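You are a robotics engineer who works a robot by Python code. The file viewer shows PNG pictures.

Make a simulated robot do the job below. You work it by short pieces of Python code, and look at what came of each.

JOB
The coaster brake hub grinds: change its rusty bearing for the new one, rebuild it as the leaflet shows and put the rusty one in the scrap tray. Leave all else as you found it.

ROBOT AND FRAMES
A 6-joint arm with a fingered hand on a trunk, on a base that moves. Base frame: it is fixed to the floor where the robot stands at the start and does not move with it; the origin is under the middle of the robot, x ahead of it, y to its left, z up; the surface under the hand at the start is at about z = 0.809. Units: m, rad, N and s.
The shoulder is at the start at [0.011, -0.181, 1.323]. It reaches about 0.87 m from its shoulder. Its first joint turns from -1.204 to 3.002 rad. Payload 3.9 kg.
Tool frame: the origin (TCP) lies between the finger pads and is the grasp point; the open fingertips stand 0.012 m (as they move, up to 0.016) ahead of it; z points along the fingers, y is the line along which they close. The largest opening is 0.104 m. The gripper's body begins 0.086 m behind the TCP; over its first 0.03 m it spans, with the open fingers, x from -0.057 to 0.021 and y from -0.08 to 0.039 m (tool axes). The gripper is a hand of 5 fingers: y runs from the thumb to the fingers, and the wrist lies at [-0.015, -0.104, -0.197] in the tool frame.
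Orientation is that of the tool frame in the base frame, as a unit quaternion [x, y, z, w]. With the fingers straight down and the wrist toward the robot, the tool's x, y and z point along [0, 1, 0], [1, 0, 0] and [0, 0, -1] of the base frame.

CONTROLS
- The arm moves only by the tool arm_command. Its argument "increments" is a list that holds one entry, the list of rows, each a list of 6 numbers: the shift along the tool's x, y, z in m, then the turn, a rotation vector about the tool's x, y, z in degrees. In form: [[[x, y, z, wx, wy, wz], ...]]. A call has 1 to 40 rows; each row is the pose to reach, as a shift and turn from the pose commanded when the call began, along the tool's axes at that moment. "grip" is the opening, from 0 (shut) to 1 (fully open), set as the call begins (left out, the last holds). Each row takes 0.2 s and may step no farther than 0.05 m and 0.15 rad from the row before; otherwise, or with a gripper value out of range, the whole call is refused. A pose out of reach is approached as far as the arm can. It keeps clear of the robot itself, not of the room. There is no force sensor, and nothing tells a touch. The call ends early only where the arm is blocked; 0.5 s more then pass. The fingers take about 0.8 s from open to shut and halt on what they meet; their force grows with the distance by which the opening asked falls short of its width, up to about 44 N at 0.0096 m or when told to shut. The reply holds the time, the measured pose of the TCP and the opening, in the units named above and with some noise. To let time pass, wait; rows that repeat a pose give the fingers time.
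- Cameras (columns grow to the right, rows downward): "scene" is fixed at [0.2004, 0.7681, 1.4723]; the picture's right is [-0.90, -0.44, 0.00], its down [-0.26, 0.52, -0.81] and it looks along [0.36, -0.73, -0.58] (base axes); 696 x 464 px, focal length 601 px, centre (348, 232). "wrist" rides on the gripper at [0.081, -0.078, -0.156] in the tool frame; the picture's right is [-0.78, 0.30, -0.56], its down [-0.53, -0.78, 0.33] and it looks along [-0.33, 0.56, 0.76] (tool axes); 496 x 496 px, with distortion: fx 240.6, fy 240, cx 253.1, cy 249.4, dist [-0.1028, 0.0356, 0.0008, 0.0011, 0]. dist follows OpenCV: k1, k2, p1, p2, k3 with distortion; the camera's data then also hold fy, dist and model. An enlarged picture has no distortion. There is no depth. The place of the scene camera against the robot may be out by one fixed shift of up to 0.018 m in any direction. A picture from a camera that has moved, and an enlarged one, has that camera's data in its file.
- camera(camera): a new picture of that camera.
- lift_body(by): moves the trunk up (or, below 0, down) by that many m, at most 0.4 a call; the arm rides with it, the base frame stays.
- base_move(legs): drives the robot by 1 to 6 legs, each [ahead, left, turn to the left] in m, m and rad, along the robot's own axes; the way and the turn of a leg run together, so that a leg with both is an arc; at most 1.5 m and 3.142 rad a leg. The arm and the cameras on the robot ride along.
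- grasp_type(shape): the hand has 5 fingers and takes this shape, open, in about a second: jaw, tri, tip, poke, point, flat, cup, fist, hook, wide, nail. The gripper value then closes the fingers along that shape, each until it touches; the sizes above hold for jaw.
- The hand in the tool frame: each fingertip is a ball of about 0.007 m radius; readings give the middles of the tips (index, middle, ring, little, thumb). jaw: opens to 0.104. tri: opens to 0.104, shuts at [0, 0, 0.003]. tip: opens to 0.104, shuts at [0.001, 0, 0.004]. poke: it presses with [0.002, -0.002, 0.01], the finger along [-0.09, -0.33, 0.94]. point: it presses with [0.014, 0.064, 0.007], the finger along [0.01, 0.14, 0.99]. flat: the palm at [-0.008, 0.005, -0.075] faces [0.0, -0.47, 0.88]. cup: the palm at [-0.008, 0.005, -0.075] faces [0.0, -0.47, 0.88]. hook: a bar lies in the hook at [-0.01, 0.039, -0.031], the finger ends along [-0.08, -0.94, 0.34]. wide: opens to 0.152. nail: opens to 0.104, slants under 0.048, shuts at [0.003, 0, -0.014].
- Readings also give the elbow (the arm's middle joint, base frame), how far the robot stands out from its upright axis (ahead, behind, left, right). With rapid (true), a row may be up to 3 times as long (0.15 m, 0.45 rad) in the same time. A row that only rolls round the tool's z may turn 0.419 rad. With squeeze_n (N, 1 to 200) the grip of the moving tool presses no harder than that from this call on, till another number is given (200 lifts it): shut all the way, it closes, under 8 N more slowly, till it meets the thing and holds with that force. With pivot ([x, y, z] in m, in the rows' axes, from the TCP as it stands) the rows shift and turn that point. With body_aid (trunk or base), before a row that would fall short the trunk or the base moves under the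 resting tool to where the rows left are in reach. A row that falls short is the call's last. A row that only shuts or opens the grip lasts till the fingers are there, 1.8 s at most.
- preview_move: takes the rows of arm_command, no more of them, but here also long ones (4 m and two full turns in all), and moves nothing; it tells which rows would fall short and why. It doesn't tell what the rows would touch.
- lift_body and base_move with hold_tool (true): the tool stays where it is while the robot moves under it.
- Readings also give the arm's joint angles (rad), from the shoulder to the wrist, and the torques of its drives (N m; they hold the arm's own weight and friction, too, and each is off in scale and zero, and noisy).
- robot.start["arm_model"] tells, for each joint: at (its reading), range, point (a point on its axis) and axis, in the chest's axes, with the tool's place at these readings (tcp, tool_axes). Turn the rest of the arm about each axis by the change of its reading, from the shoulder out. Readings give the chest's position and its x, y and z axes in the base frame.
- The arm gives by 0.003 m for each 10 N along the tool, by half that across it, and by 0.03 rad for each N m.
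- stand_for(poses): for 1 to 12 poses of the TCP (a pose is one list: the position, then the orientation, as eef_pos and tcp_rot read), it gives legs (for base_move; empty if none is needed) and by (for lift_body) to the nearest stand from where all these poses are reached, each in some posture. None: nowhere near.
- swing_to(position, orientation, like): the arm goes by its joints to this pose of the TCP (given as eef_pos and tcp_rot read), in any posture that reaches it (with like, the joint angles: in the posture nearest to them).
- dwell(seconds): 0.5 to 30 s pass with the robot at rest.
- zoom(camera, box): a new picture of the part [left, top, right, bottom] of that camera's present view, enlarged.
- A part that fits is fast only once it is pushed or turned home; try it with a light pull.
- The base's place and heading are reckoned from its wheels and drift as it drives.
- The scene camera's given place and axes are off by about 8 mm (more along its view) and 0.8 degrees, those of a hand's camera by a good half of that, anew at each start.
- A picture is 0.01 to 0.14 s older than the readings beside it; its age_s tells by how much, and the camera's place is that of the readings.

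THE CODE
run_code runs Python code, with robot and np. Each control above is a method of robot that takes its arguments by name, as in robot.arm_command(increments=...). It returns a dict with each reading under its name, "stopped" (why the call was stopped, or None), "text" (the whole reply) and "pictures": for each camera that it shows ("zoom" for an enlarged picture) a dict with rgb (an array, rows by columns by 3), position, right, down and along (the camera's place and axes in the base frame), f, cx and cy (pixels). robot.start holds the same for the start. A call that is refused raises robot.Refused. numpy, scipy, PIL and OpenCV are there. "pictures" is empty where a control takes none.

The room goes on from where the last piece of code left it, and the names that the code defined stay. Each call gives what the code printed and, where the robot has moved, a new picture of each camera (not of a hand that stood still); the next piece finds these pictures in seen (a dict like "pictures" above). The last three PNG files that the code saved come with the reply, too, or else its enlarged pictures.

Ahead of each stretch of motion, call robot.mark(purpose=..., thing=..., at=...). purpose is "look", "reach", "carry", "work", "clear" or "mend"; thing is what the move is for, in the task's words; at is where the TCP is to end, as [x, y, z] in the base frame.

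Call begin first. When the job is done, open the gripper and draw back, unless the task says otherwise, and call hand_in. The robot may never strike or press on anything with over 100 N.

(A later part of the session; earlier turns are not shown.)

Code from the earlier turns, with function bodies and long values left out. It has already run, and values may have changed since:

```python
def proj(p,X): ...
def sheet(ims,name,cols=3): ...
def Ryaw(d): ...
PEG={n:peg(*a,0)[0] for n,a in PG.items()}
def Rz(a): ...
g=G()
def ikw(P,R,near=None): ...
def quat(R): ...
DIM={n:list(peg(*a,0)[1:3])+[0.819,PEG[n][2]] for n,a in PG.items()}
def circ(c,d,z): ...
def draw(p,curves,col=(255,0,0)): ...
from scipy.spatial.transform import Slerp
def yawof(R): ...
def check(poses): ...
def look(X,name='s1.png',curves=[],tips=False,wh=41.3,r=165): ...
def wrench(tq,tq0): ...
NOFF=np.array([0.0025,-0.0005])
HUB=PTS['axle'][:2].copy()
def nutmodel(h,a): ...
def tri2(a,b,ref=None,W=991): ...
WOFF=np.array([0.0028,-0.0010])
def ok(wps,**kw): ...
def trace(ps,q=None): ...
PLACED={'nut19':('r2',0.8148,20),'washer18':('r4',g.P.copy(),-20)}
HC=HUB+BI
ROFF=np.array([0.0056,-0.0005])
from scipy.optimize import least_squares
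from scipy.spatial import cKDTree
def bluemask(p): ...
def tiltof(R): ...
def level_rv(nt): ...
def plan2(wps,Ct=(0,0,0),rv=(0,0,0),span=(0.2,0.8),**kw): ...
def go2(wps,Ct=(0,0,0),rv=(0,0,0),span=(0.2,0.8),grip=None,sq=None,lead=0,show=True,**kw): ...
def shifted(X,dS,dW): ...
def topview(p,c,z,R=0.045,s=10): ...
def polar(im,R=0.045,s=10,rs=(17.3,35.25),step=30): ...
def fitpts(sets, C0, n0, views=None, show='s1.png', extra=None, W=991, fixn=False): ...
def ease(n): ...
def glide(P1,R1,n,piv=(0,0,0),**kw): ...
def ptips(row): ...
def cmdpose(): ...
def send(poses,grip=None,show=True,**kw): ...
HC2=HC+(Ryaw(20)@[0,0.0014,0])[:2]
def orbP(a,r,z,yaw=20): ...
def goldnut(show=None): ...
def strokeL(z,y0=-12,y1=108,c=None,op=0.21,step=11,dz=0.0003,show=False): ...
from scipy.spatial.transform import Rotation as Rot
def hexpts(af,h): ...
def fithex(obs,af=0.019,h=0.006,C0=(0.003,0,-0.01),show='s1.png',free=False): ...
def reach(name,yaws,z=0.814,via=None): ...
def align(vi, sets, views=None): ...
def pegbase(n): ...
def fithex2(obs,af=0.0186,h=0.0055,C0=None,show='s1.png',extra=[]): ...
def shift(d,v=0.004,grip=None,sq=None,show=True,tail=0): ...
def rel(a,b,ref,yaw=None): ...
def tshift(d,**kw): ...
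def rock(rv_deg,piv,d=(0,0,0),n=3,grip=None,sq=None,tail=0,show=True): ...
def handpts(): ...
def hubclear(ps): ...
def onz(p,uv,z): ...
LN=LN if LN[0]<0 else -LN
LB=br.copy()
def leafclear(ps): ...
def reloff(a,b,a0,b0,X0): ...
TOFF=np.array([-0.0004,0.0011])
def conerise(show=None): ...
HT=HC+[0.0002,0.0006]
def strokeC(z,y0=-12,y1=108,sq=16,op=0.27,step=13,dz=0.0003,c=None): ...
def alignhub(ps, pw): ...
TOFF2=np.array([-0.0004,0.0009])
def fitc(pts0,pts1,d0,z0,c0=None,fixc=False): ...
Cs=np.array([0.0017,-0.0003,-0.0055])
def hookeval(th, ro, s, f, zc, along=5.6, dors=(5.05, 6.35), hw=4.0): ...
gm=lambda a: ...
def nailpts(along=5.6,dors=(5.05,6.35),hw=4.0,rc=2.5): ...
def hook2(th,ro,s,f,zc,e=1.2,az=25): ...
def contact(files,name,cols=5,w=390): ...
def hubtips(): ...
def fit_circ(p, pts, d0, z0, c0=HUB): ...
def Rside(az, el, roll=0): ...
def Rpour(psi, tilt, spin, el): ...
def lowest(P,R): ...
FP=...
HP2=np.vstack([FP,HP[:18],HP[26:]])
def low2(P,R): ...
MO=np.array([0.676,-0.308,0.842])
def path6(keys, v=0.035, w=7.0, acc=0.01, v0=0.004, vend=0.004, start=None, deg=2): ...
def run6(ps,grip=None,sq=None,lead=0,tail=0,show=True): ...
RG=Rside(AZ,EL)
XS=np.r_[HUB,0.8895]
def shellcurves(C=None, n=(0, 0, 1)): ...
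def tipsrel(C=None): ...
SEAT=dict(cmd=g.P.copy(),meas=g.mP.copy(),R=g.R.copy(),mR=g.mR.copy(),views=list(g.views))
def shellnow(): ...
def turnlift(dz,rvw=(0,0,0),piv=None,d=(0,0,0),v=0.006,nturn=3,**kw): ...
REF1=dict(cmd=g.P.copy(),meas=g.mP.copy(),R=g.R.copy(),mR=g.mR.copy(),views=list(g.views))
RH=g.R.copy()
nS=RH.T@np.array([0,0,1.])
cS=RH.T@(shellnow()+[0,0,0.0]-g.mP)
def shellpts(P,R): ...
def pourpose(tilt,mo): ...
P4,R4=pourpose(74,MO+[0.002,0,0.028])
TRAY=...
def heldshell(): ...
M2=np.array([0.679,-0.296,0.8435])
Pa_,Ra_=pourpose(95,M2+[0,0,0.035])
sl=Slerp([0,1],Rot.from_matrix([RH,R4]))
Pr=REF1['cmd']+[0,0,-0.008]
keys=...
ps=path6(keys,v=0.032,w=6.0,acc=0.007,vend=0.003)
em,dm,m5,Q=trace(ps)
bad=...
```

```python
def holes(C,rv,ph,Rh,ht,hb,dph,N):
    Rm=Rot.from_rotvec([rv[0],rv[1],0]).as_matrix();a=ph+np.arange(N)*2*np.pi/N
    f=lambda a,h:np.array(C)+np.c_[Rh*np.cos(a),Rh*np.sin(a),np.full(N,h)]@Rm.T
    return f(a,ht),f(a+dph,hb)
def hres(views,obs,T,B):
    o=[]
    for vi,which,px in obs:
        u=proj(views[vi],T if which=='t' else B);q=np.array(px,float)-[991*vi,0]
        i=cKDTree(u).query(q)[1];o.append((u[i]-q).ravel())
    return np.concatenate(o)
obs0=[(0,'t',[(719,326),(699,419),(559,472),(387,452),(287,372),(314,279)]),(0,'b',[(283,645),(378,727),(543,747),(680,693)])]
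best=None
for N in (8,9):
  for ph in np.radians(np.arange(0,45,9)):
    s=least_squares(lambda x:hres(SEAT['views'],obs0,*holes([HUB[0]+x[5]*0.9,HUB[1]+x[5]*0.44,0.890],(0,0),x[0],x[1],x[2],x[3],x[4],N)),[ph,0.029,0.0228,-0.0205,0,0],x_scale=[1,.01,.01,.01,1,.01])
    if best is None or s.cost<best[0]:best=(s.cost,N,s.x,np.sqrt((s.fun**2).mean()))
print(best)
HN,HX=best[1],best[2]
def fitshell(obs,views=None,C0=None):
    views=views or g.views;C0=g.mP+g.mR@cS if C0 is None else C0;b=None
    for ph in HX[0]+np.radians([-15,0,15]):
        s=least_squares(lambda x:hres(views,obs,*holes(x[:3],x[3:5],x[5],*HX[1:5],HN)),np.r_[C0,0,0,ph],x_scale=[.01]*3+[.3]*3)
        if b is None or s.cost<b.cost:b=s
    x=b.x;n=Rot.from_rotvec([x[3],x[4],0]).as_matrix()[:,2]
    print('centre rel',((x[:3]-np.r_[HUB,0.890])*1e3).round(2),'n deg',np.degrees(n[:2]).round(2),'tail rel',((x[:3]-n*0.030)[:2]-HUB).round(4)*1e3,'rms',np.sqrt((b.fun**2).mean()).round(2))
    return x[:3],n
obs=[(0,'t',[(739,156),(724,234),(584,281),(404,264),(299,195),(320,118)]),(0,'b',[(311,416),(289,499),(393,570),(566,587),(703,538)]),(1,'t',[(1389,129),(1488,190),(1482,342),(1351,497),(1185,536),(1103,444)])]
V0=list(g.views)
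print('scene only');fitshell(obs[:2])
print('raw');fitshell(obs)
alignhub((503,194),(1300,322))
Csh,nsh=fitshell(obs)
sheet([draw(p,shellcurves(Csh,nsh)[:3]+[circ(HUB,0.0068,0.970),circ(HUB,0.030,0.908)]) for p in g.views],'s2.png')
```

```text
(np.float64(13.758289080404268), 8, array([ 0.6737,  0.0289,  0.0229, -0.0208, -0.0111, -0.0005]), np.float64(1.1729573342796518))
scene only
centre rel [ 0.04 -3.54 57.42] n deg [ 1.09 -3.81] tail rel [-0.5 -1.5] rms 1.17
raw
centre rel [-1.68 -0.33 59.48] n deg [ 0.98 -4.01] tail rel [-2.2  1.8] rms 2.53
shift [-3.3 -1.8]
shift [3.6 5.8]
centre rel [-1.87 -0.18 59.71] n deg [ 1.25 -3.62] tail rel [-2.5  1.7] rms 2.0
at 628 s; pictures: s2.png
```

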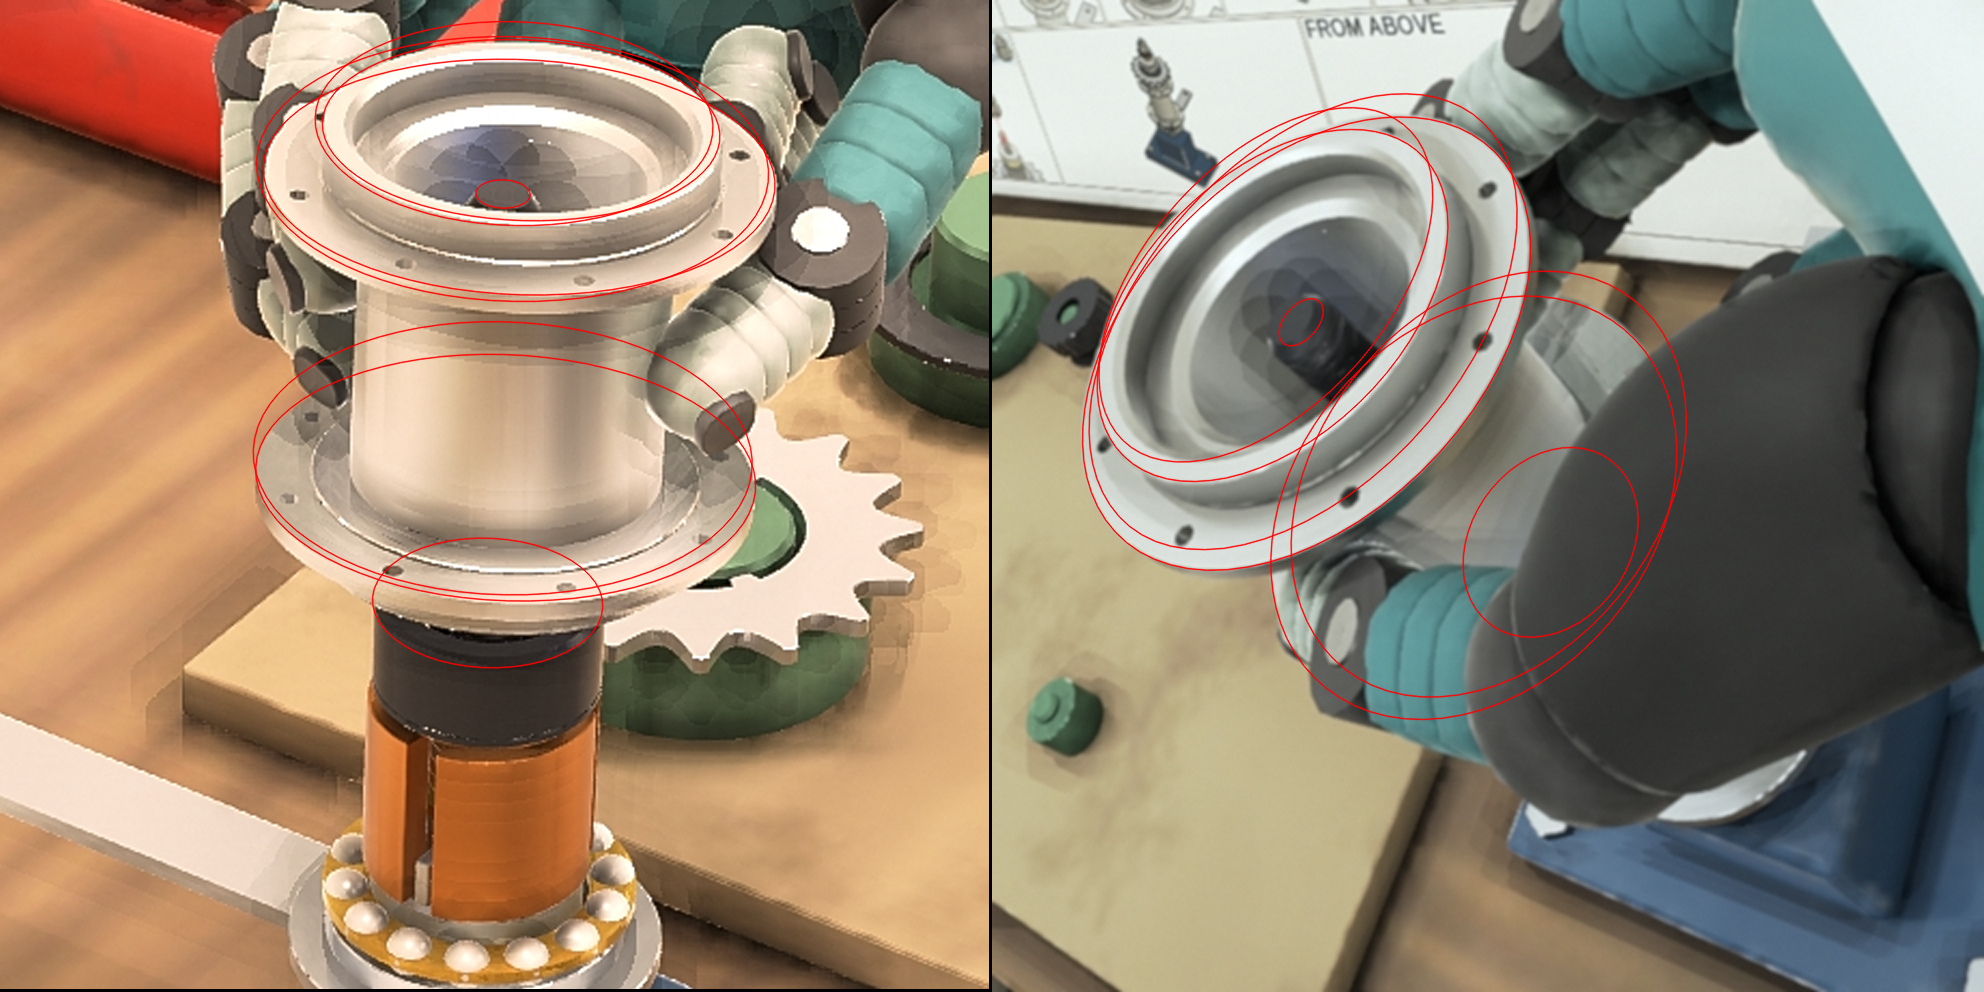

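```python
nS=g.mR.T@nsh;cS=g.mR.T@(Csh-g.mP)
ax=np.cross(nsh,[0,0,1.]);rvw=np.degrees(ax)
d=np.r_[HUB-Csh[:2],0]*0.9
robot.mark(purpose='carry',thing='hub shell',at=(g.P+d+[0,0,-0.010]).round(4).tolist())
turnlift(-0.010,rvw,piv=Csh+(g.P-g.mP),d=d,v=0.0025,nturn=3)
print(g.r['joint torques'])
look(np.r_[HUB,0.925],'s1.png',r=230,wh=80)
```

```text
t 630.1  pos [0.5143 0.0138 0.9387] yaw 1.9 err [-0.5  0.4  2.4] [ 0.41 -0.14 -0.02] w 0.0325 tq [6.13, 13.83, 6.94, 0.47, 0.89, -0.03] tips [[9.1, 23.7, 3.9], [-9.3, 23.1, 4.3], [1.5, -25.6, 2.3]]
[6.13, 13.83, -0.45, 6.94, 0.47, 0.89, -0.03]
at 630 s; pictures: scene, wrist, s1.png
```

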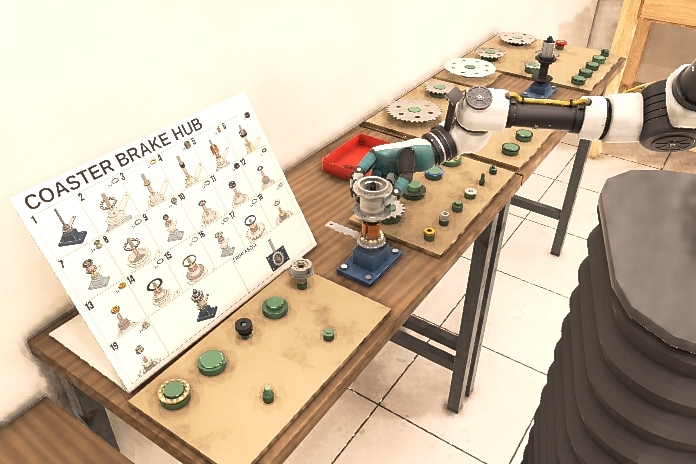

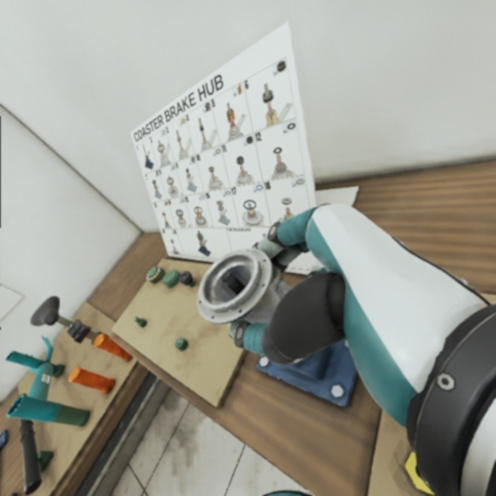

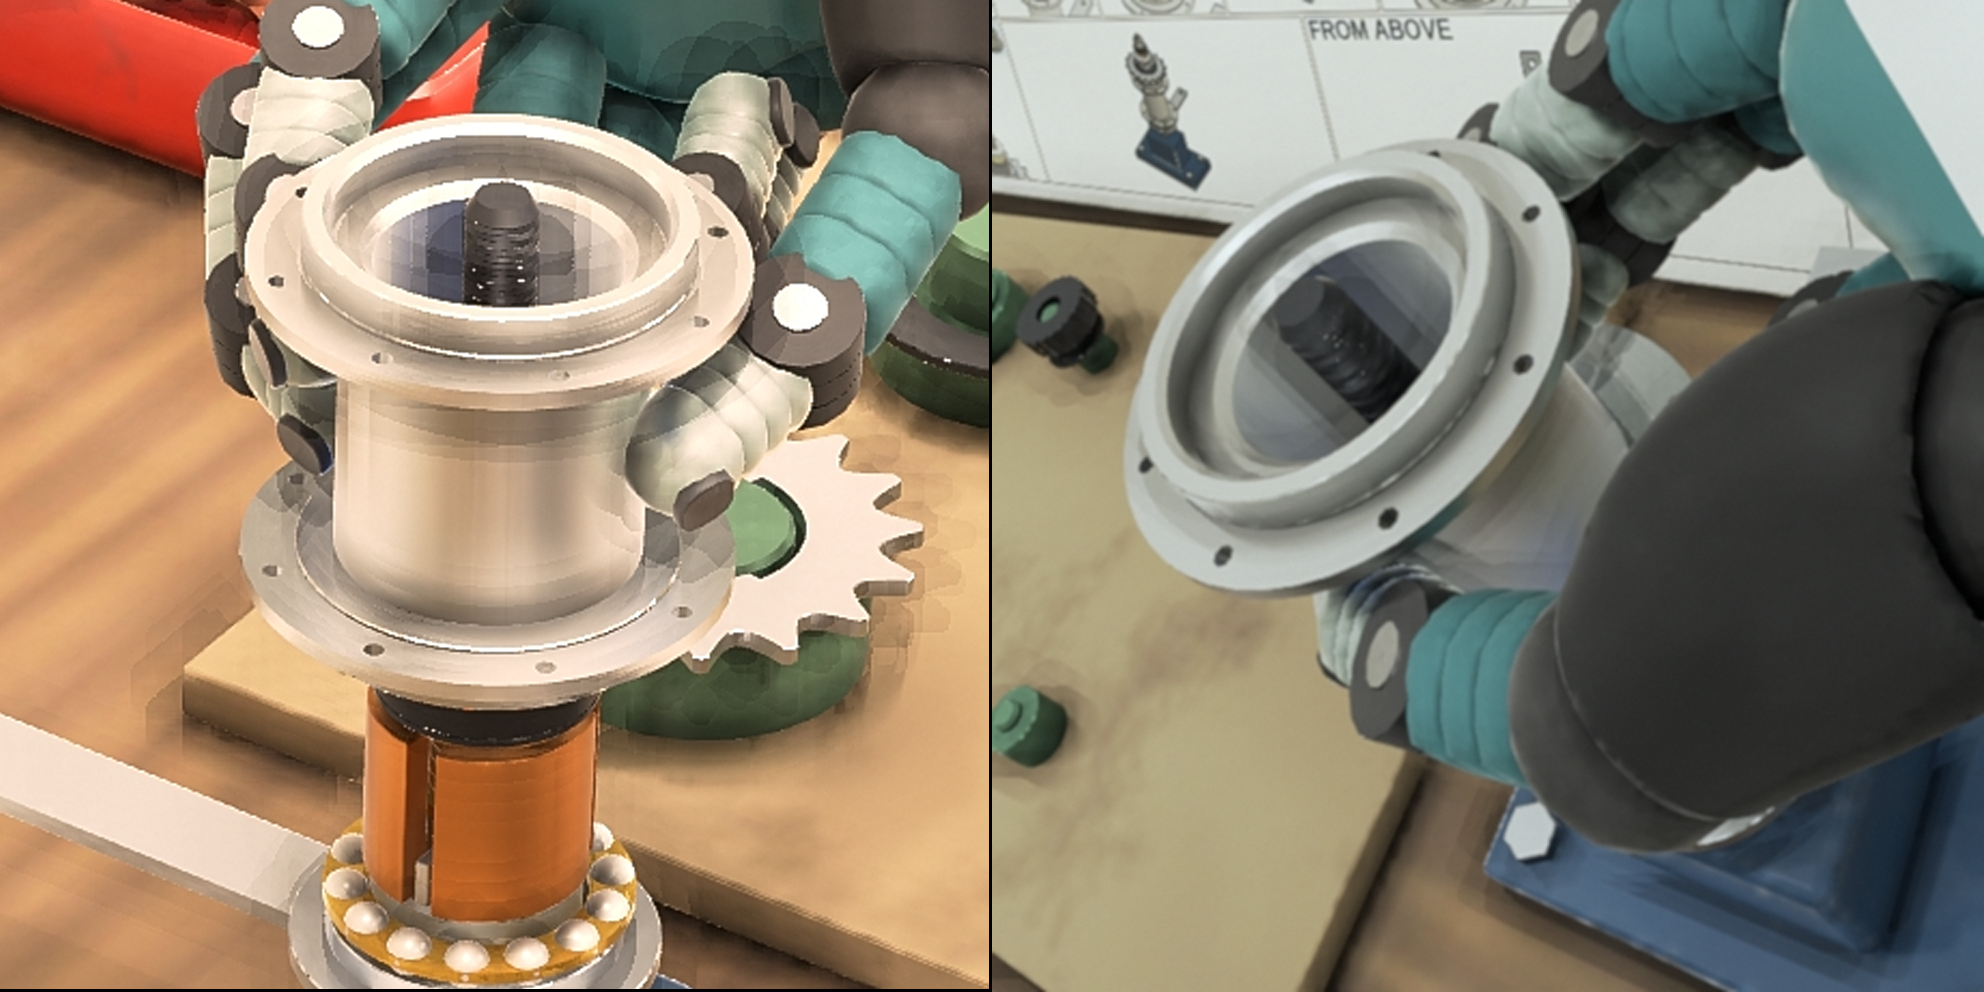

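```python
obs=[(0,'t',[(718,232),(701,322),(562,375),(382,358),(276,281),(300,192)]),(0,'b',[(296,479),(270,570),(374,650),(546,666),(682,611)]),(1,'t',[(1435,154),(1531,214),(1523,364),(1388,518),(1223,556),(1146,467)])]
print('raw');fitshell(obs)
alignhub((503,194),(1302,302))
Csh,nsh=fitshell(obs)
```

```text
raw
centre rel [-0.05  1.09 48.54] n deg [-0.1  -0.56] tail rel [-0.   1.4] rms 3.25
shift [-3.3 -1.8]
shift [1.4 7. ]
centre rel [-0.13  1.06 48.68] n deg [ 0.23 -0.17] tail rel [-0.2  1.1] rms 1.94
at 630 s; pictures: none, as the robot has not moved
```

```python
nS=g.mR.T@nsh;cS=g.mR.T@(Csh-g.mP)
tqs=list(g.r['joint torques'])
robot.mark(purpose='carry',thing='hub shell',at=(g.P+[0,-0.0007,-0.028]).round(4).tolist())
turnlift(-0.028,d=[0.0001,-0.0007,0],v=0.003,nturn=2)
print(wrench(g.r['joint torques'],tqs))
look(np.r_[HUB,0.905],'s1.png',curves=heldshell(),r=230,wh=80)
```

```text
t 632.4  pos [0.514  0.0134 0.9113] yaw 2.0 err [-0.9  0.8  3.1] [ 0.33 -0.13 -0.01] w 0.0325 tq [5.95, 13.32, 7.15, 0.59, 0.69, 0.01] tips [[9.1, 23.7, 3.9], [-9.3, 23.1, 4.3], [1.5, -25.6, 2.3]]
[-1.208   0.8944 -0.058  -0.1373]
at 632 s; pictures: scene, wrist, s1.png
```

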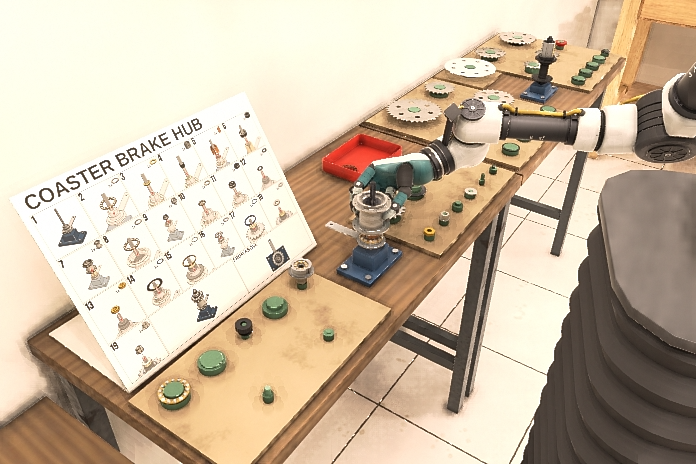

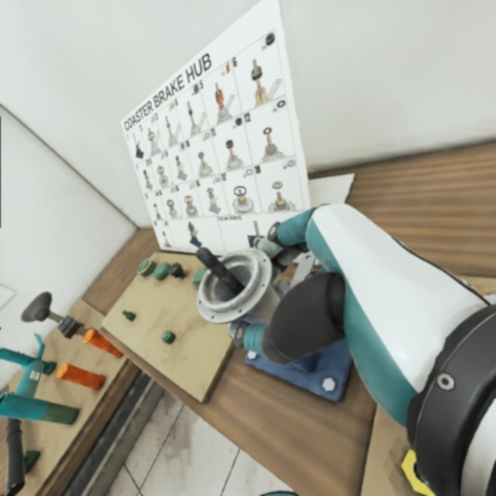

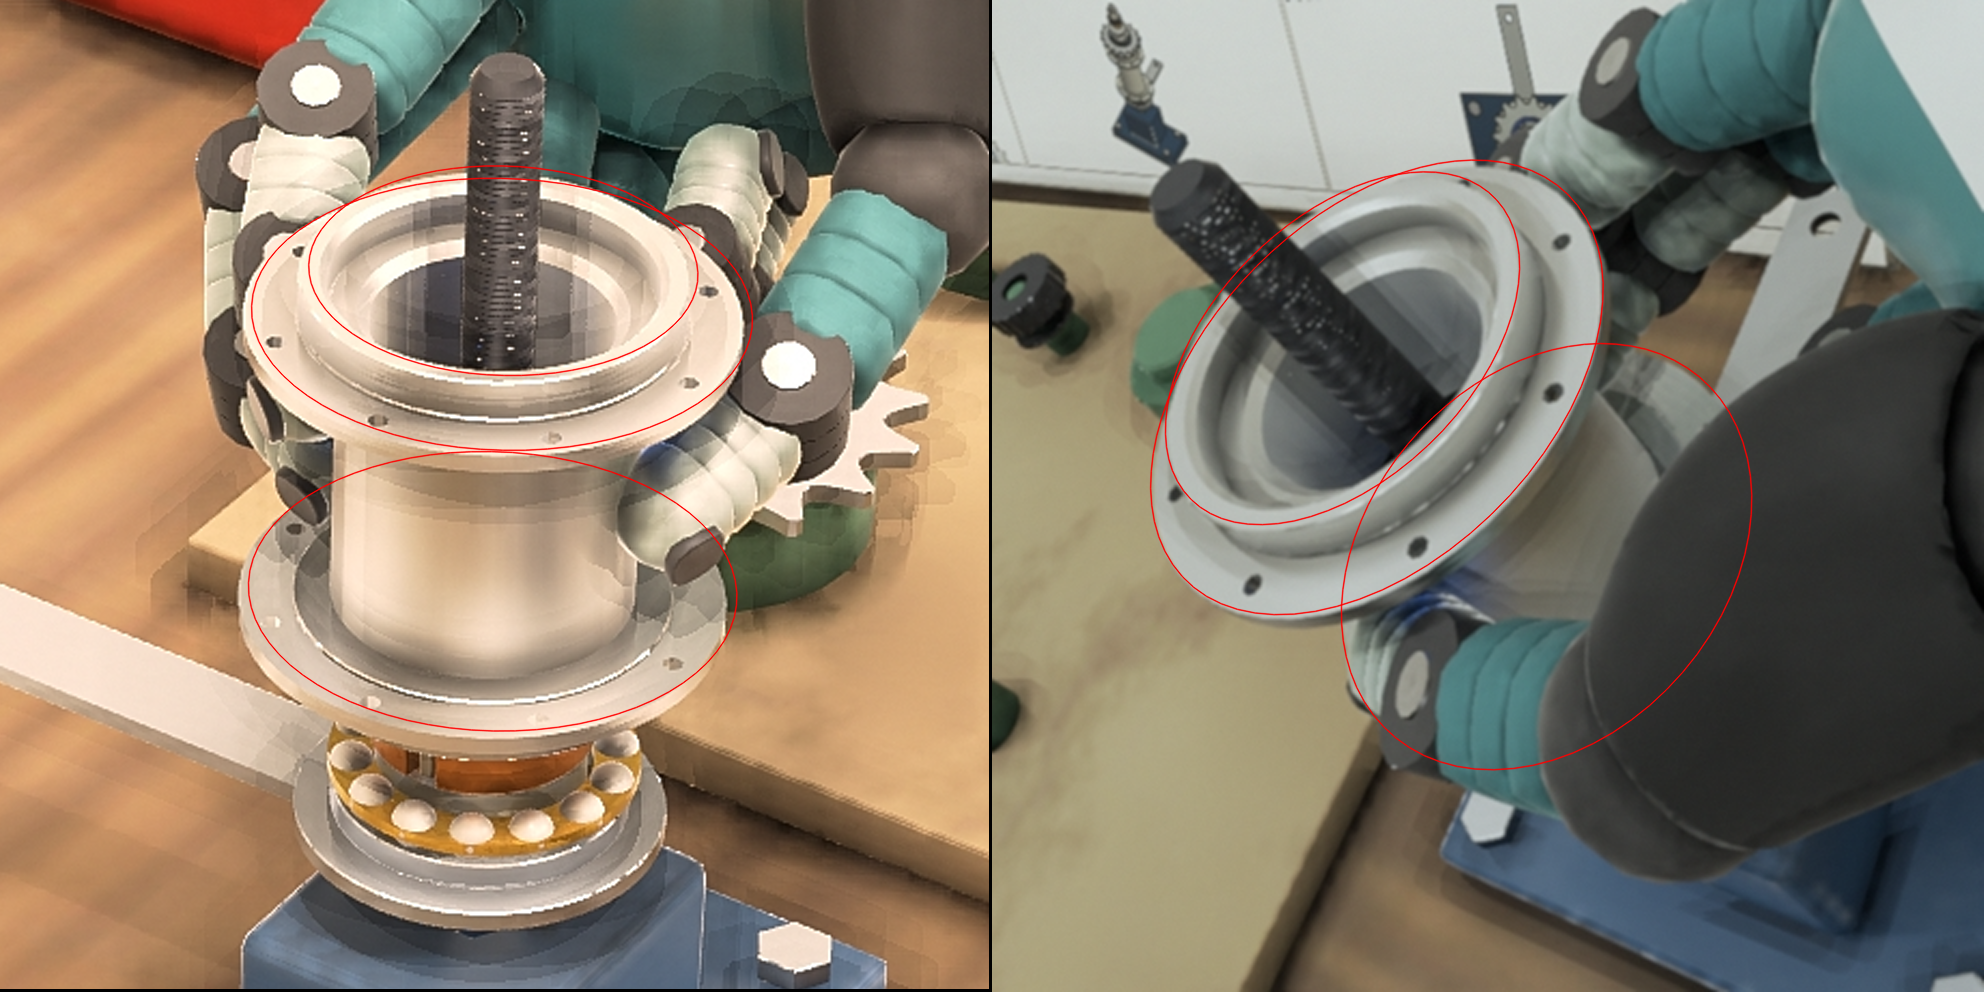

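```python
robot.mark(purpose='carry',thing='hub shell',at=(g.P+[-0.0005,-0.0005,-0.0228]).round(4).tolist())
turnlift(-0.0228,d=[-0.0005,-0.0005,0],v=0.0035,nturn=3)
print(wrench(g.r['joint torques'],tqs))
look(XS,'s1.png',curves=shellcurves(),r=230,wh=70)
```

```text
t 634.1  pos [0.5146 0.0129 0.8906] yaw 1.9 err [0.2 0.8 5.1] [ 0.43 -0.38 -0.06] w 0.0331 tq [4.61, 12.44, 5.37, 0.24, 0.03, -0.25] tips [[8.1, 24.3, 4.4], [-8.3, 24.1, 3.9], [0.8, -24.9, 3.2]]
[-1.0401  2.8575 -4.4596  0.1892]
at 634 s; pictures: scene, wrist, s1.png
```

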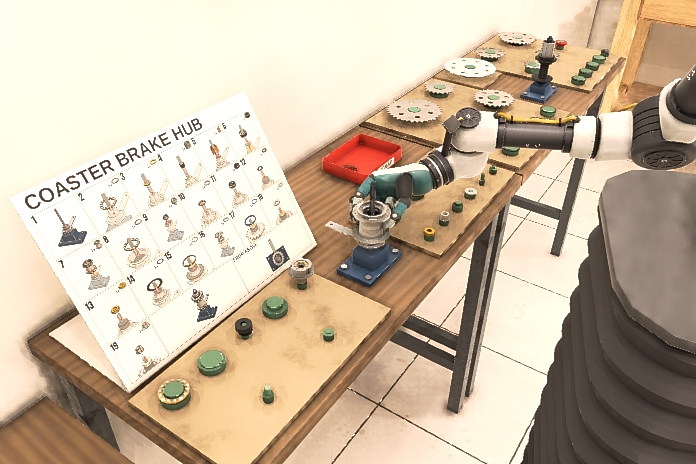

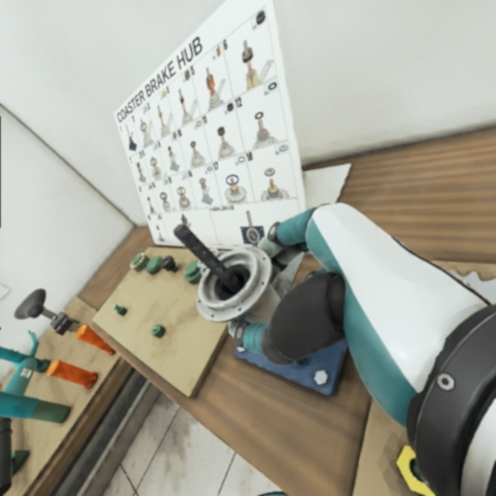

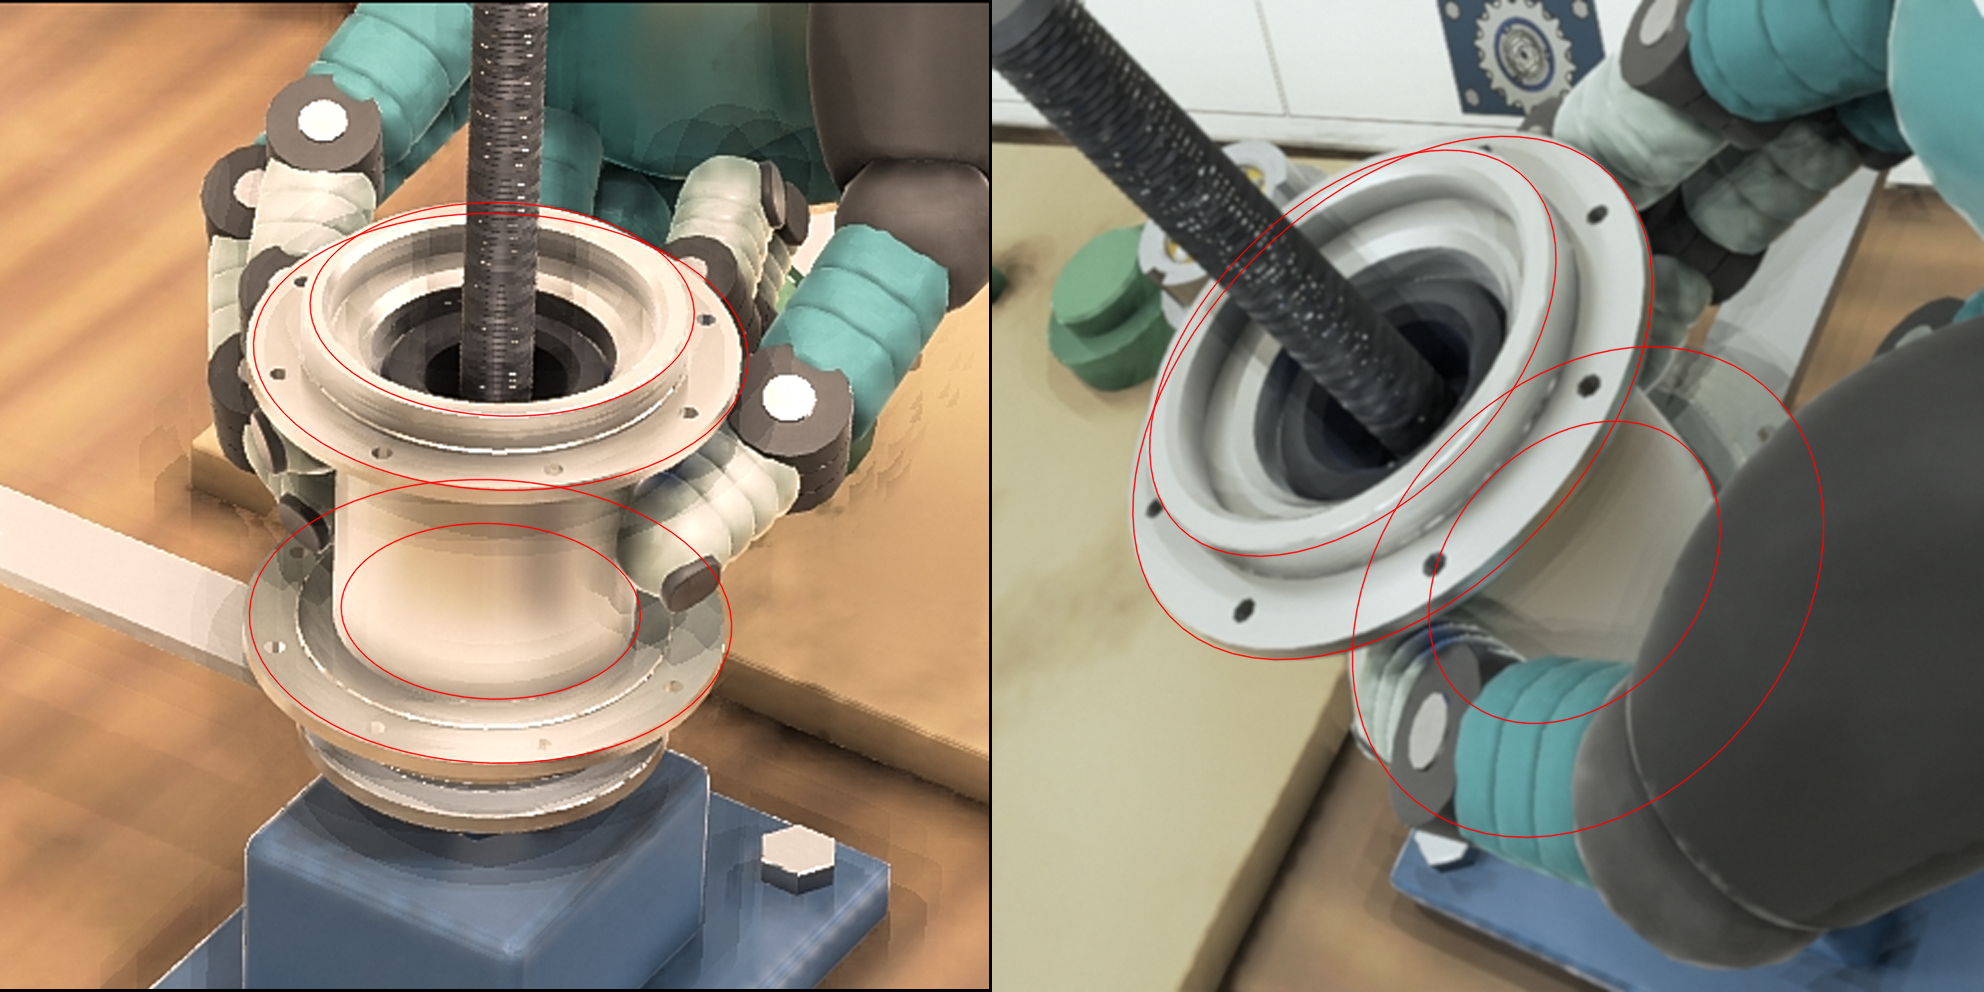

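```python
print({k:np.round(v,4).tolist() for k,v in PEG.items()});print(DIM)
print({k:(np.round(v[0],4).tolist(),round(yawof(v[1]),1)) if isinstance(v,tuple) else v for k,v in PLACED.items()})
L5=np.r_[PEG['L5'][:2],0.8227]
def RL(yaw,lx=0,ly=0):return Ryaw(yaw)@Rot.from_rotvec(np.radians([lx,ly,0])).as_matrix()
print(np.degrees(tiltof(RG)),yawof(RG))
for ly in (0,15,30,45,55):
  for yaw in (-30,-15,0,15,30,45,60,75,90,105):
    R=RL(yaw,0,ly);s=[q for q in ikw(L5,R) if q[4]<-0.2 and q[2]>0.15]
    if s:print(ly,yaw,s[0].round(2),leafclear([(L5,R)]))
```

```text
{'R2': [0.526, -0.222, 0.8337], 'R3': [0.5139, -0.3112, 0.8232], 'R4': [0.5032, -0.3906, 0.8238], 'r1': [0.4425, -0.0928, 0.8225], 'r2': [0.4345, -0.1512, 0.8321], 'r3': [0.4267, -0.2095, 0.8254], 'r4': [0.4188, -0.268, 0.8234], 'r5': [0.4108, -0.3266, 0.8339], 'r6': [0.4029, -0.3852, 0.8268], 'L1': [0.5845, 0.134, 0.8341], 'L2': [0.5939, 0.2036, 0.8275], 'L3': [0.6033, 0.2733, 0.8342], 'L4': [0.6126, 0.3429, 0.8248], 'L5': [0.6245, 0.4025, 0.8277], 'l1': [0.4893, 0.2176, 0.8236], 'l2': [0.5081, 0.3569, 0.8329], 'R1': [0.5395, -0.1229, 0.8307]}
{'R2': [np.float64(0.030081510686366445), np.float64(0.04790531041396494), np.float64(0.8194587663921142), np.float64(0.8337378546813092)], 'R3': [np.float64(0.03293096610578676), np.float64(0.03866621945065236), np.float64(0.8195412391156303), np.float64(0.8232127731213774)], 'R4': [np.float64(0.032420505375748455), np.float64(0.05195050459745889), np.float64(0.8195072323761917), np.float64(0.8238066407152679)], 'r1': [np.float64(0.00797673559056245), np.float64(0.020163157135889273), np.float64(0.8193684432093832), np.float64(0.8225298512042729)], 'r2': [np.float64(0.007382519549876206), np.float64(0.018990461497519397), np.float64(0.819431348914751), np.float64(0.8320984391728964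)], 'r3': [np.float64(0.012520357967880393), np.float64(0.021893744092526146), np.float64(0.8198073087000131), np.float64(0.8253698449343457)], 'r4': [np.float64(0.008150775491390944), np.float64(0.02294497579786857), np.float64(0.8198175087338186), np.float64(0.8234130045891076)], 'r5': [np.float64(0.006887652365413344), np.float64(0.011635831023726555), np.float64(0.8191045681910547), np.float64(0.8338925227263577)], 'r6': [np.float64(0.007549833221915736), np.float64(0.016958280568641466), np.float64(0.819151845472481), np.float64(0.8267623015752498)], 'L1': [np.float64(0.0077886249554258895), np.float64(0.01717631723912304), np.float64(0.8196129151952523), np.float64(0.8341212289033438)], 'L2': [np.float64(0.02687031184021491), np.float64(0.04090358296062156), np.float64(0.819714396878632), np.float64(0.8274510432170782)], 'L3': [np.float64(0.00775210557590472), np.float64(0.013178444955338157), np.float64(0.8198086600313977), np.float64(0.8341993641523117)], 'L4': [np.float64(0.032373635107129116), np.float64(0.03955783443532806), np.float64(0.8200910366889146), np.float64(0.8247806975069362)], 'L5': [np.float64(0.028901976250310508), np.float64(0.04224134990429997), 0.819, np.float64(0.827677627995314)], 'l1': [np.float64(0.007474997263184993), np.float64(0.0165726665515104), np.float64(0.8199567812875004), np.float64(0.8236083579314794)], 'l2': [np.float64(0.008478227214969321), np.float64(0.014724214329277703), np.float64(0.8200767891242957), np.float64(0.8328629319789677)], 'R1': [np.float64(0.029), np.float64(0.05314932264871127), np.float64(0.825710104421582), np.float64(0.8307098407777741)]}
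Traceback (most recent call last):
  File "code258", line 2, in <module>
    print({k:(np.round(v[0],4).tolist(),round(yawof(v[1]),1)) if isinstance(v,tuple) else v for k,v in PLACED.items()})
              ~~~~~~~~^^^^^^^^
numpy._core._exceptions._UFuncNoLoopError: ufunc 'multiply' did not contain a loop with signature matching types (dtype('<U2'), dtype('float64')) -> None
at 634 s; pictures: none, as the robot has not moved
```

```python
for k,v in PLACED.items():
    print(k,[ (np.round(x,4).tolist() if np.ndim(x)==1 else (round(yawof(x),1),np.degrees(tiltof(x)).round(1).tolist()) if np.ndim(x)==2 else x) if not isinstance(x,str) else x for x in (v if isinstance(v,(tuple,list)) else v.values())])
L5=np.r_[0.622,0.412,0.8227]
def RL(yaw,lx=0,ly=0):return Ryaw(yaw)@Rot.from_rotvec(np.radians([lx,ly,0])).as_matrix()
print(np.degrees(tiltof(RG)),yawof(RG))
for ly in (0,15,30,45,55):
  for yaw in (-30,-15,0,15,30,45,60,75,90,105):
    R=RL(yaw,0,ly);s=[q for q in ikw(L5,R) if q[4]<-0.2 and q[2]>0.15]
    if s:print(ly,yaw,s[0].round(2),leafclear([(L5,R)]))
```

```text
nut19 ['r2', 0.8148, 20]
washer18 ['r4', [0.4188, -0.2712, 0.815], -20]
ring17 ['R3', [0.5132, -0.3196, 0.8157], -10]
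sprocket16 ['R1', [0.5421, -0.1211, 0.824], 0]
locknut13 ['r1', [0.4473, -0.0933, 0.8177], 10]
washer12 ['L3', [0.6067, 0.271, 0.8153], 68, (np.float64(68.0), [-3.0, -0.0, -0.0])]
cone11 ['L3', [0.6043, 0.2723, 0.8341], 68, (np.float64(68.0), [0.0, 0.0, 0.0])]
spacer15 ['R4', [0.5043, -0.3894, 0.8151], -10, (np.float64(-10.1), [-1.8, 7.0, -0.1])]
cap14 ['R2', [0.5263, -0.2206, 0.8151], 0, (np.float64(-0.0), [-0.3, 6.8, -0.0])]
driver9 ['L1', [0.5858, 0.132, 0.8531], 32, (np.float64(32.0), [0.0, 0.0, -0.0]), [0.5848, 0.1311, 0.8568]]
[-0. 70.  0.] 1.9999999999999993
at 634 s; pictures: none, as the robot has not moved
```

```python
for h in (0.08,0.12,0.16,0.20):
  for ly in (0,8):
    o=[]
    for yaw in (30,45,60,75,90,105):
        R=RL(yaw,0,ly);s=[q for q in ikw(L5+[0,0,h-0.014],R) if q[4]<-0.2 and q[2]>0.1]
        if s:
            ps_=[(L5+[0,0,h-0.014],R)]
            o.append((yaw,s[0].round(2).tolist(),leafclear([(L5-[0,0,0.014],R)]),str(check(ps_))[:70]))
    print(h,ly)
    for x in o:print('    ',x)
print(robot.stand_for(poses=[list(L5)+quat(RL(60)),list(np.r_[HUB,0.92])+quat(RL(30)),list(np.r_[HUB,0.99])+quat(RL(30))])['text'])
```

```text
0.08 0
0.08 8
0.12 0
     (60, [1.2, -0.4, 0.22, 0.2, -0.88, -0.59], 6, "row 1 (row 1: the arm would meet the robot's body; short by 0.122 m an")
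0.12 8
     (45, [1.0, -0.4, 0.61, 0.08, -1.05, -0.27], -6, "row 1 (row 1: the arm would meet the robot's body; short by 0.131 m an")
0.16 0
0.16 8
0.2 0
     (75, [1.36, -0.38, 0.18, 0.39, -1.09, -0.85], 16, "row 1 (row 1: the arm would meet the robot's body; short by 0.068 m an")
0.2 8
     (60, [1.13, -0.38, 0.63, 0.26, -1.27, -0.49], -1, "row 1 (row 1: the arm would meet the robot's body; short by 0.087 m an")
legs: [[0.0, 0.075, 0.0]]
by: -0.2
at 634 s; pictures: scene, wrist
```

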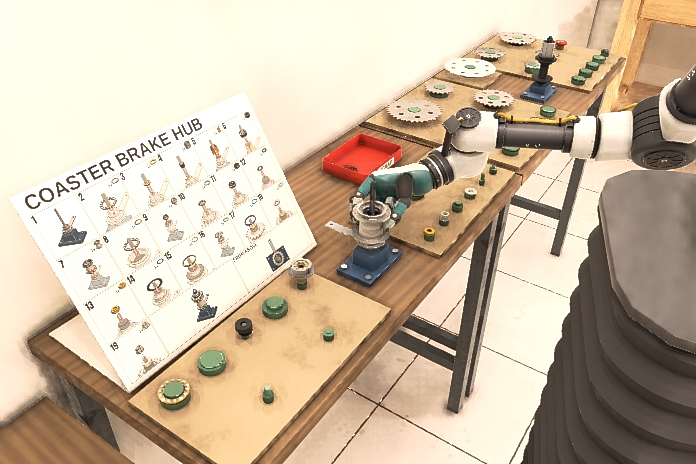

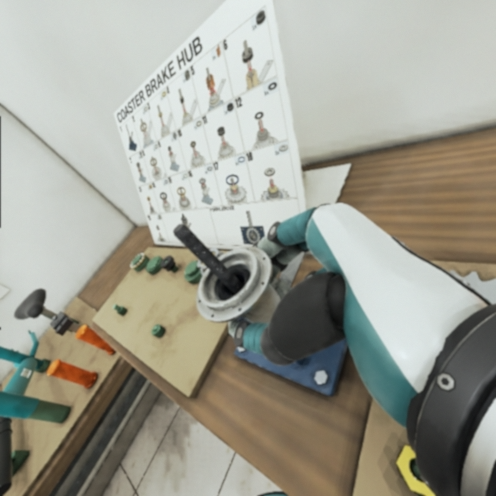

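```python
BC=np.array([0.0148,0.1616,0])
def back(P,R,th):
    Q=Rz(-th);return BC+Q@(np.array(P)-BC),Q@R
for th in (15,20,25,30):
    print('turn',th)
    for yaw in (40,55,70,85,100):
        o=[]
        for z in (0.815,0.90):
            R=RL(yaw,0,0);P,R2=back(np.r_[L5[:2],z],R,th);s=[q for q in ikw(P,R2) if q[4]<-0.2 and q[2]>0.1]
            o.append((s[0].round(2).tolist(),str(check([(P,R2)]))[:60]) if s else None)
        print('  ',yaw,leafclear([(np.r_[L5[:2],0.815],RL(yaw))]),o)
print(TOFF,TOFF2,HT,HC,HC2,NOFF,WOFF,ROFF,Cs,LB,LN)
```

```text
turn 15
   40 2 [([0.78, -0.21, 0.71, -0.1, -0.85, -0.08], 'None'), ([0.71, -0.24, 1.11, -0.12, -1.19, -0.12], 'None')]
   55 6 [([1.07, -0.16, 0.14, 0.24, -0.62, -0.52], 'None'), ([0.76, -0.19, 1.03, 0.1, -1.2, -0.4], 'None')]
   70 15 [None, ([0.85, -0.15, 0.87, 0.3, -1.21, -0.69], 'None')]
   85 28 [None, ([1.21, -0.11, 0.15, 0.55, -1.01, -1.13], 'None')]
   100 33 [None, None]
turn 20
   40 2 [([0.69, -0.14, 0.89, -0.07, -0.93, -0.06], 'None'), ([0.65, -0.16, 1.22, -0.08, -1.23, -0.08], 'None')]
   55 6 [([0.75, -0.09, 0.78, 0.18, -0.93, -0.42], 'None'), ([0.69, -0.11, 1.16, 0.14, -1.24, -0.36], 'None')]
   70 15 [([1.05, -0.05, 0.19, 0.5, -0.75, -0.9], 'None'), ([0.77, -0.06, 1.02, 0.33, -1.26, -0.64], 'None')]
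   85 28 [None, ([0.89, -0.03, 0.79, 0.49, -1.28, -0.95], 'None')]
   100 33 [None, None]
turn 25
   40 2 [([0.61, -0.06, 1.03, -0.04, -0.99, -0.02], 'None'), ([0.6, -0.07, 1.32, -0.04, -1.27, -0.03], 'None')]
   55 6 [([0.66, -0.01, 0.94, 0.2, -0.98, -0.36], 'None'), ([0.63, -0.02, 1.26, 0.18, -1.27, -0.3], 'None')]
   70 15 [([0.75, 0.02, 0.77, 0.43, -1.0, -0.72], 'None'), ([0.7, 0.03, 1.15, 0.38, -1.29, -0.58], 'None')]
   85 28 [None, ([0.8, 0.06, 0.96, 0.53, -1.33, -0.88], 'None')]
   100 33 [None, ([0.97, 0.07, 0.63, 0.64, -1.35, -1.21], 'None')]
turn 30
   40 2 [([0.54, 0.02, 1.14, -0.0, -1.03, 0.04], 'None'), ([0.54, 0.03, 1.41, 0.0, -1.3, 0.03], 'None')]
   55 6 [([0.57, 0.07, 1.07, 0.24, -1.02, -0.3], 'None'), ([0.57, 0.08, 1.36, 0.22, -1.29, -0.23], 'None')]
   70 15 [([0.65, 0.11, 0.93, 0.46, -1.04, -0.65], 'None'), ([0.62, 0.13, 1.25, 0.43, -1.31, -0.52], 'None')]
   85 28 [([0.8, 0.13, 0.66, 0.64, -1.07, -1.02], 'None'), ([0.71, 0.16, 1.09, 0.59, -1.35, -0.82], 'None')]
   100 33 [None, ([0.84, 0.17, 0.85, 0.69, -1.41, -1.13], 'None')]
[-0.0004  0.0011] [-0.0004  0.0009] [0.5129 0.0165] [0.5127 0.0159] [0.514  0.0163] [ 0.0025 -0.0005] [ 0.0028 -0.001 ] [ 0.0056 -0.0005] [ 0.0017 -0.0003 -0.0055] [0.6257 0.013  0.8024] [-0.8674  0.1296  0.4804]
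at 634 s; pictures: scene, wrist
```

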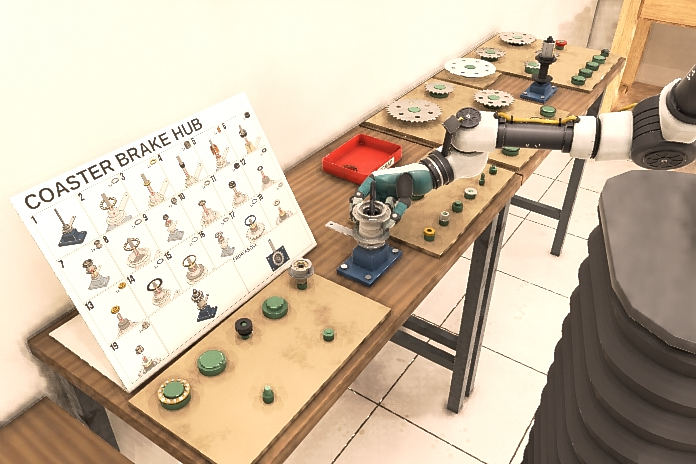

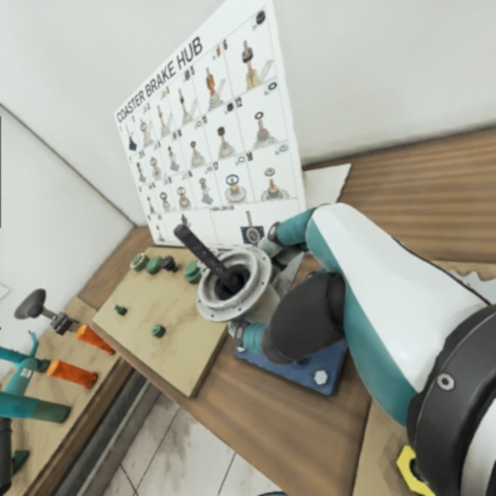

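```python
TH_=27
def fingers(w):
    F=FP.copy();k=np.array([1,1,.8,.8,.5,.5,0,0,0,0,1,.8,.5,.2]);F[:,1]+=np.sign(F[:,1])*k*(w-0.038)/2;return np.vstack([F,HP2[14:]])
def clearhub(ps,w):
    F=fingers(w);o=[]
    for P,R in ps:
        X=P+F[:,:3]@R.T;rr=np.linalg.norm(X[:,:2]-HUB,axis=1)
        o.append(min((np.hypot(np.maximum(rr-R_,0),np.maximum(X[:,2]-zt,0))-F[:,3]).min() for R_,zt in((0.032,0.9135),(0.025,0.9197),(0.005,0.970))))
    return (np.array(o)*1e3).round(0)
Pw=np.array([0.595,0.401,0.945]);Ppre,Rpre=back(Pw,RL(68),TH_)
sl=Slerp([0,1],Rot.from_matrix([g.R,Rpre]))
keys=[(g.P-g.R[:,2]*0.06+[0,0,0.004],g.R),(np.array([0.525,-0.05,1.0]),sl(0.4).as_matrix()),(np.array([0.57,0.04,1.03]),sl(0.85).as_matrix()),(Ppre,Rpre)]
ps=path6(keys,v=0.035,w=7,acc=0.009);em,dm,m5,Q=trace(ps);print(len(ps),em,dm,m5,check(ps),Ppre)
cl=clearhub(ps,0.073);print(cl,leafclear(ps),[leafclear([back(Ppre,Rpre,-t)]) for t in (0,9,18,27)])
assert em<1e-3 and cl.min()>1 and leafclear(ps)>15
robot.mark(purpose='clear',thing='hub shell',at=Ppre.round(4).tolist())
run6(ps,grip=0.72,lead=2)
look(XS,'s1.png',curves=shellcurves(),r=230,wh=70)
```

```text
17 8.392210318957426e-05 0.19839020263601082 0.734424372509723 None [0.6404 0.1115 0.945 ]
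[ 3.  8. 19. 36. 52. 57. 59. 56. 49. 42. 35. 32. 43. 60. 69. 75. 79.] 10 [10, 25, 54, 98]
Traceback (most recent call last):
  File "code263", line 15, in <module>
    assert em<1e-3 and cl.min()>1 and leafclear(ps)>15
           ^^^^^^^^^^^^^^^^^^^^^^^^^^^^^^^^^^^^^^^^^^^
AssertionError
at 634 s; pictures: scene, wrist
```

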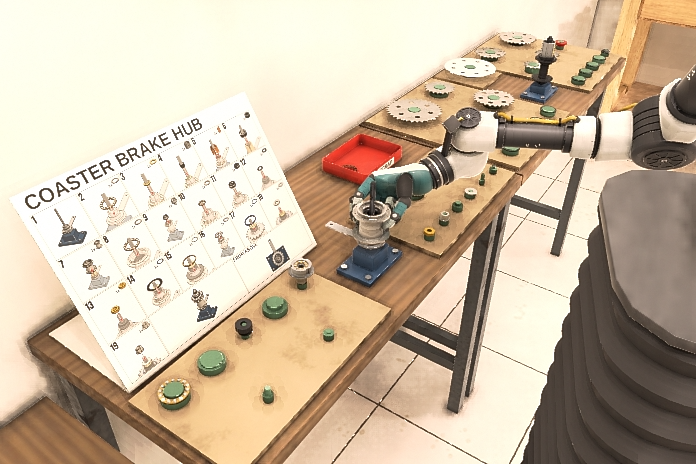

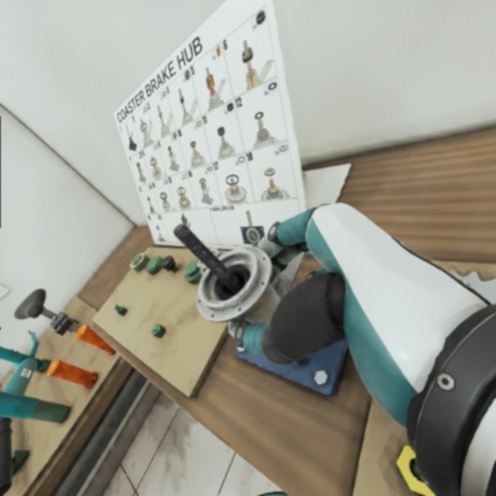

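```python
Pw=np.array([0.565,0.388,0.955]);Ppre,Rpre=back(Pw,RL(68),TH_)
sl=Slerp([0,1],Rot.from_matrix([g.R,Rpre]))
keys=[(g.P-g.R[:,2]*0.06+[0,0,0.004],g.R),(np.array([0.525,-0.05,1.0]),sl(0.4).as_matrix()),(np.array([0.565,0.04,1.035]),sl(0.85).as_matrix()),(Ppre,Rpre)]
ps=path6(keys,v=0.035,w=7,acc=0.009);em,dm,m5,Q=trace(ps);print(len(ps),em,dm,m5,check(ps),Ppre)
cl=clearhub(ps,0.073);print(cl,leafclear(ps),[leafclear([back(Ppre,Rpre,-t)]) for t in (0,9,18,27)])
assert em<1e-3 and cl.min()>1 and leafclear(ps)>15
robot.mark(purpose='clear',thing='hub shell',at=Ppre.round(4).tolist())
run6(ps,grip=0.72,lead=2)
look(XS,'s1.png',curves=shellcurves(),r=230,wh=70)
```

```text
16 9.081597284839039e-05 0.2142621579719185 0.7343807081776793 None [0.6078 0.1135 0.955 ]
[ 3.  8. 20. 39. 54. 57. 59. 55. 48. 42. 35. 31. 43. 54. 61. 62.] 43 [43, 57, 85, 127]
t 639.7  pos [0.6062 0.1164 0.9571] yaw 41.0 err [-1.6  2.9  2.1] [0.28 0.2  0.03] w 0.0739 tq [10.26, 1.41, 7.78, -0.15, 0.69, -0.01] tips [[8.6, 43.4, 4.4], [-9.6, 45.2, 4.5], [0.2, -46.1, 3.5]]
at 640 s; pictures: scene, wrist, s1.png
```

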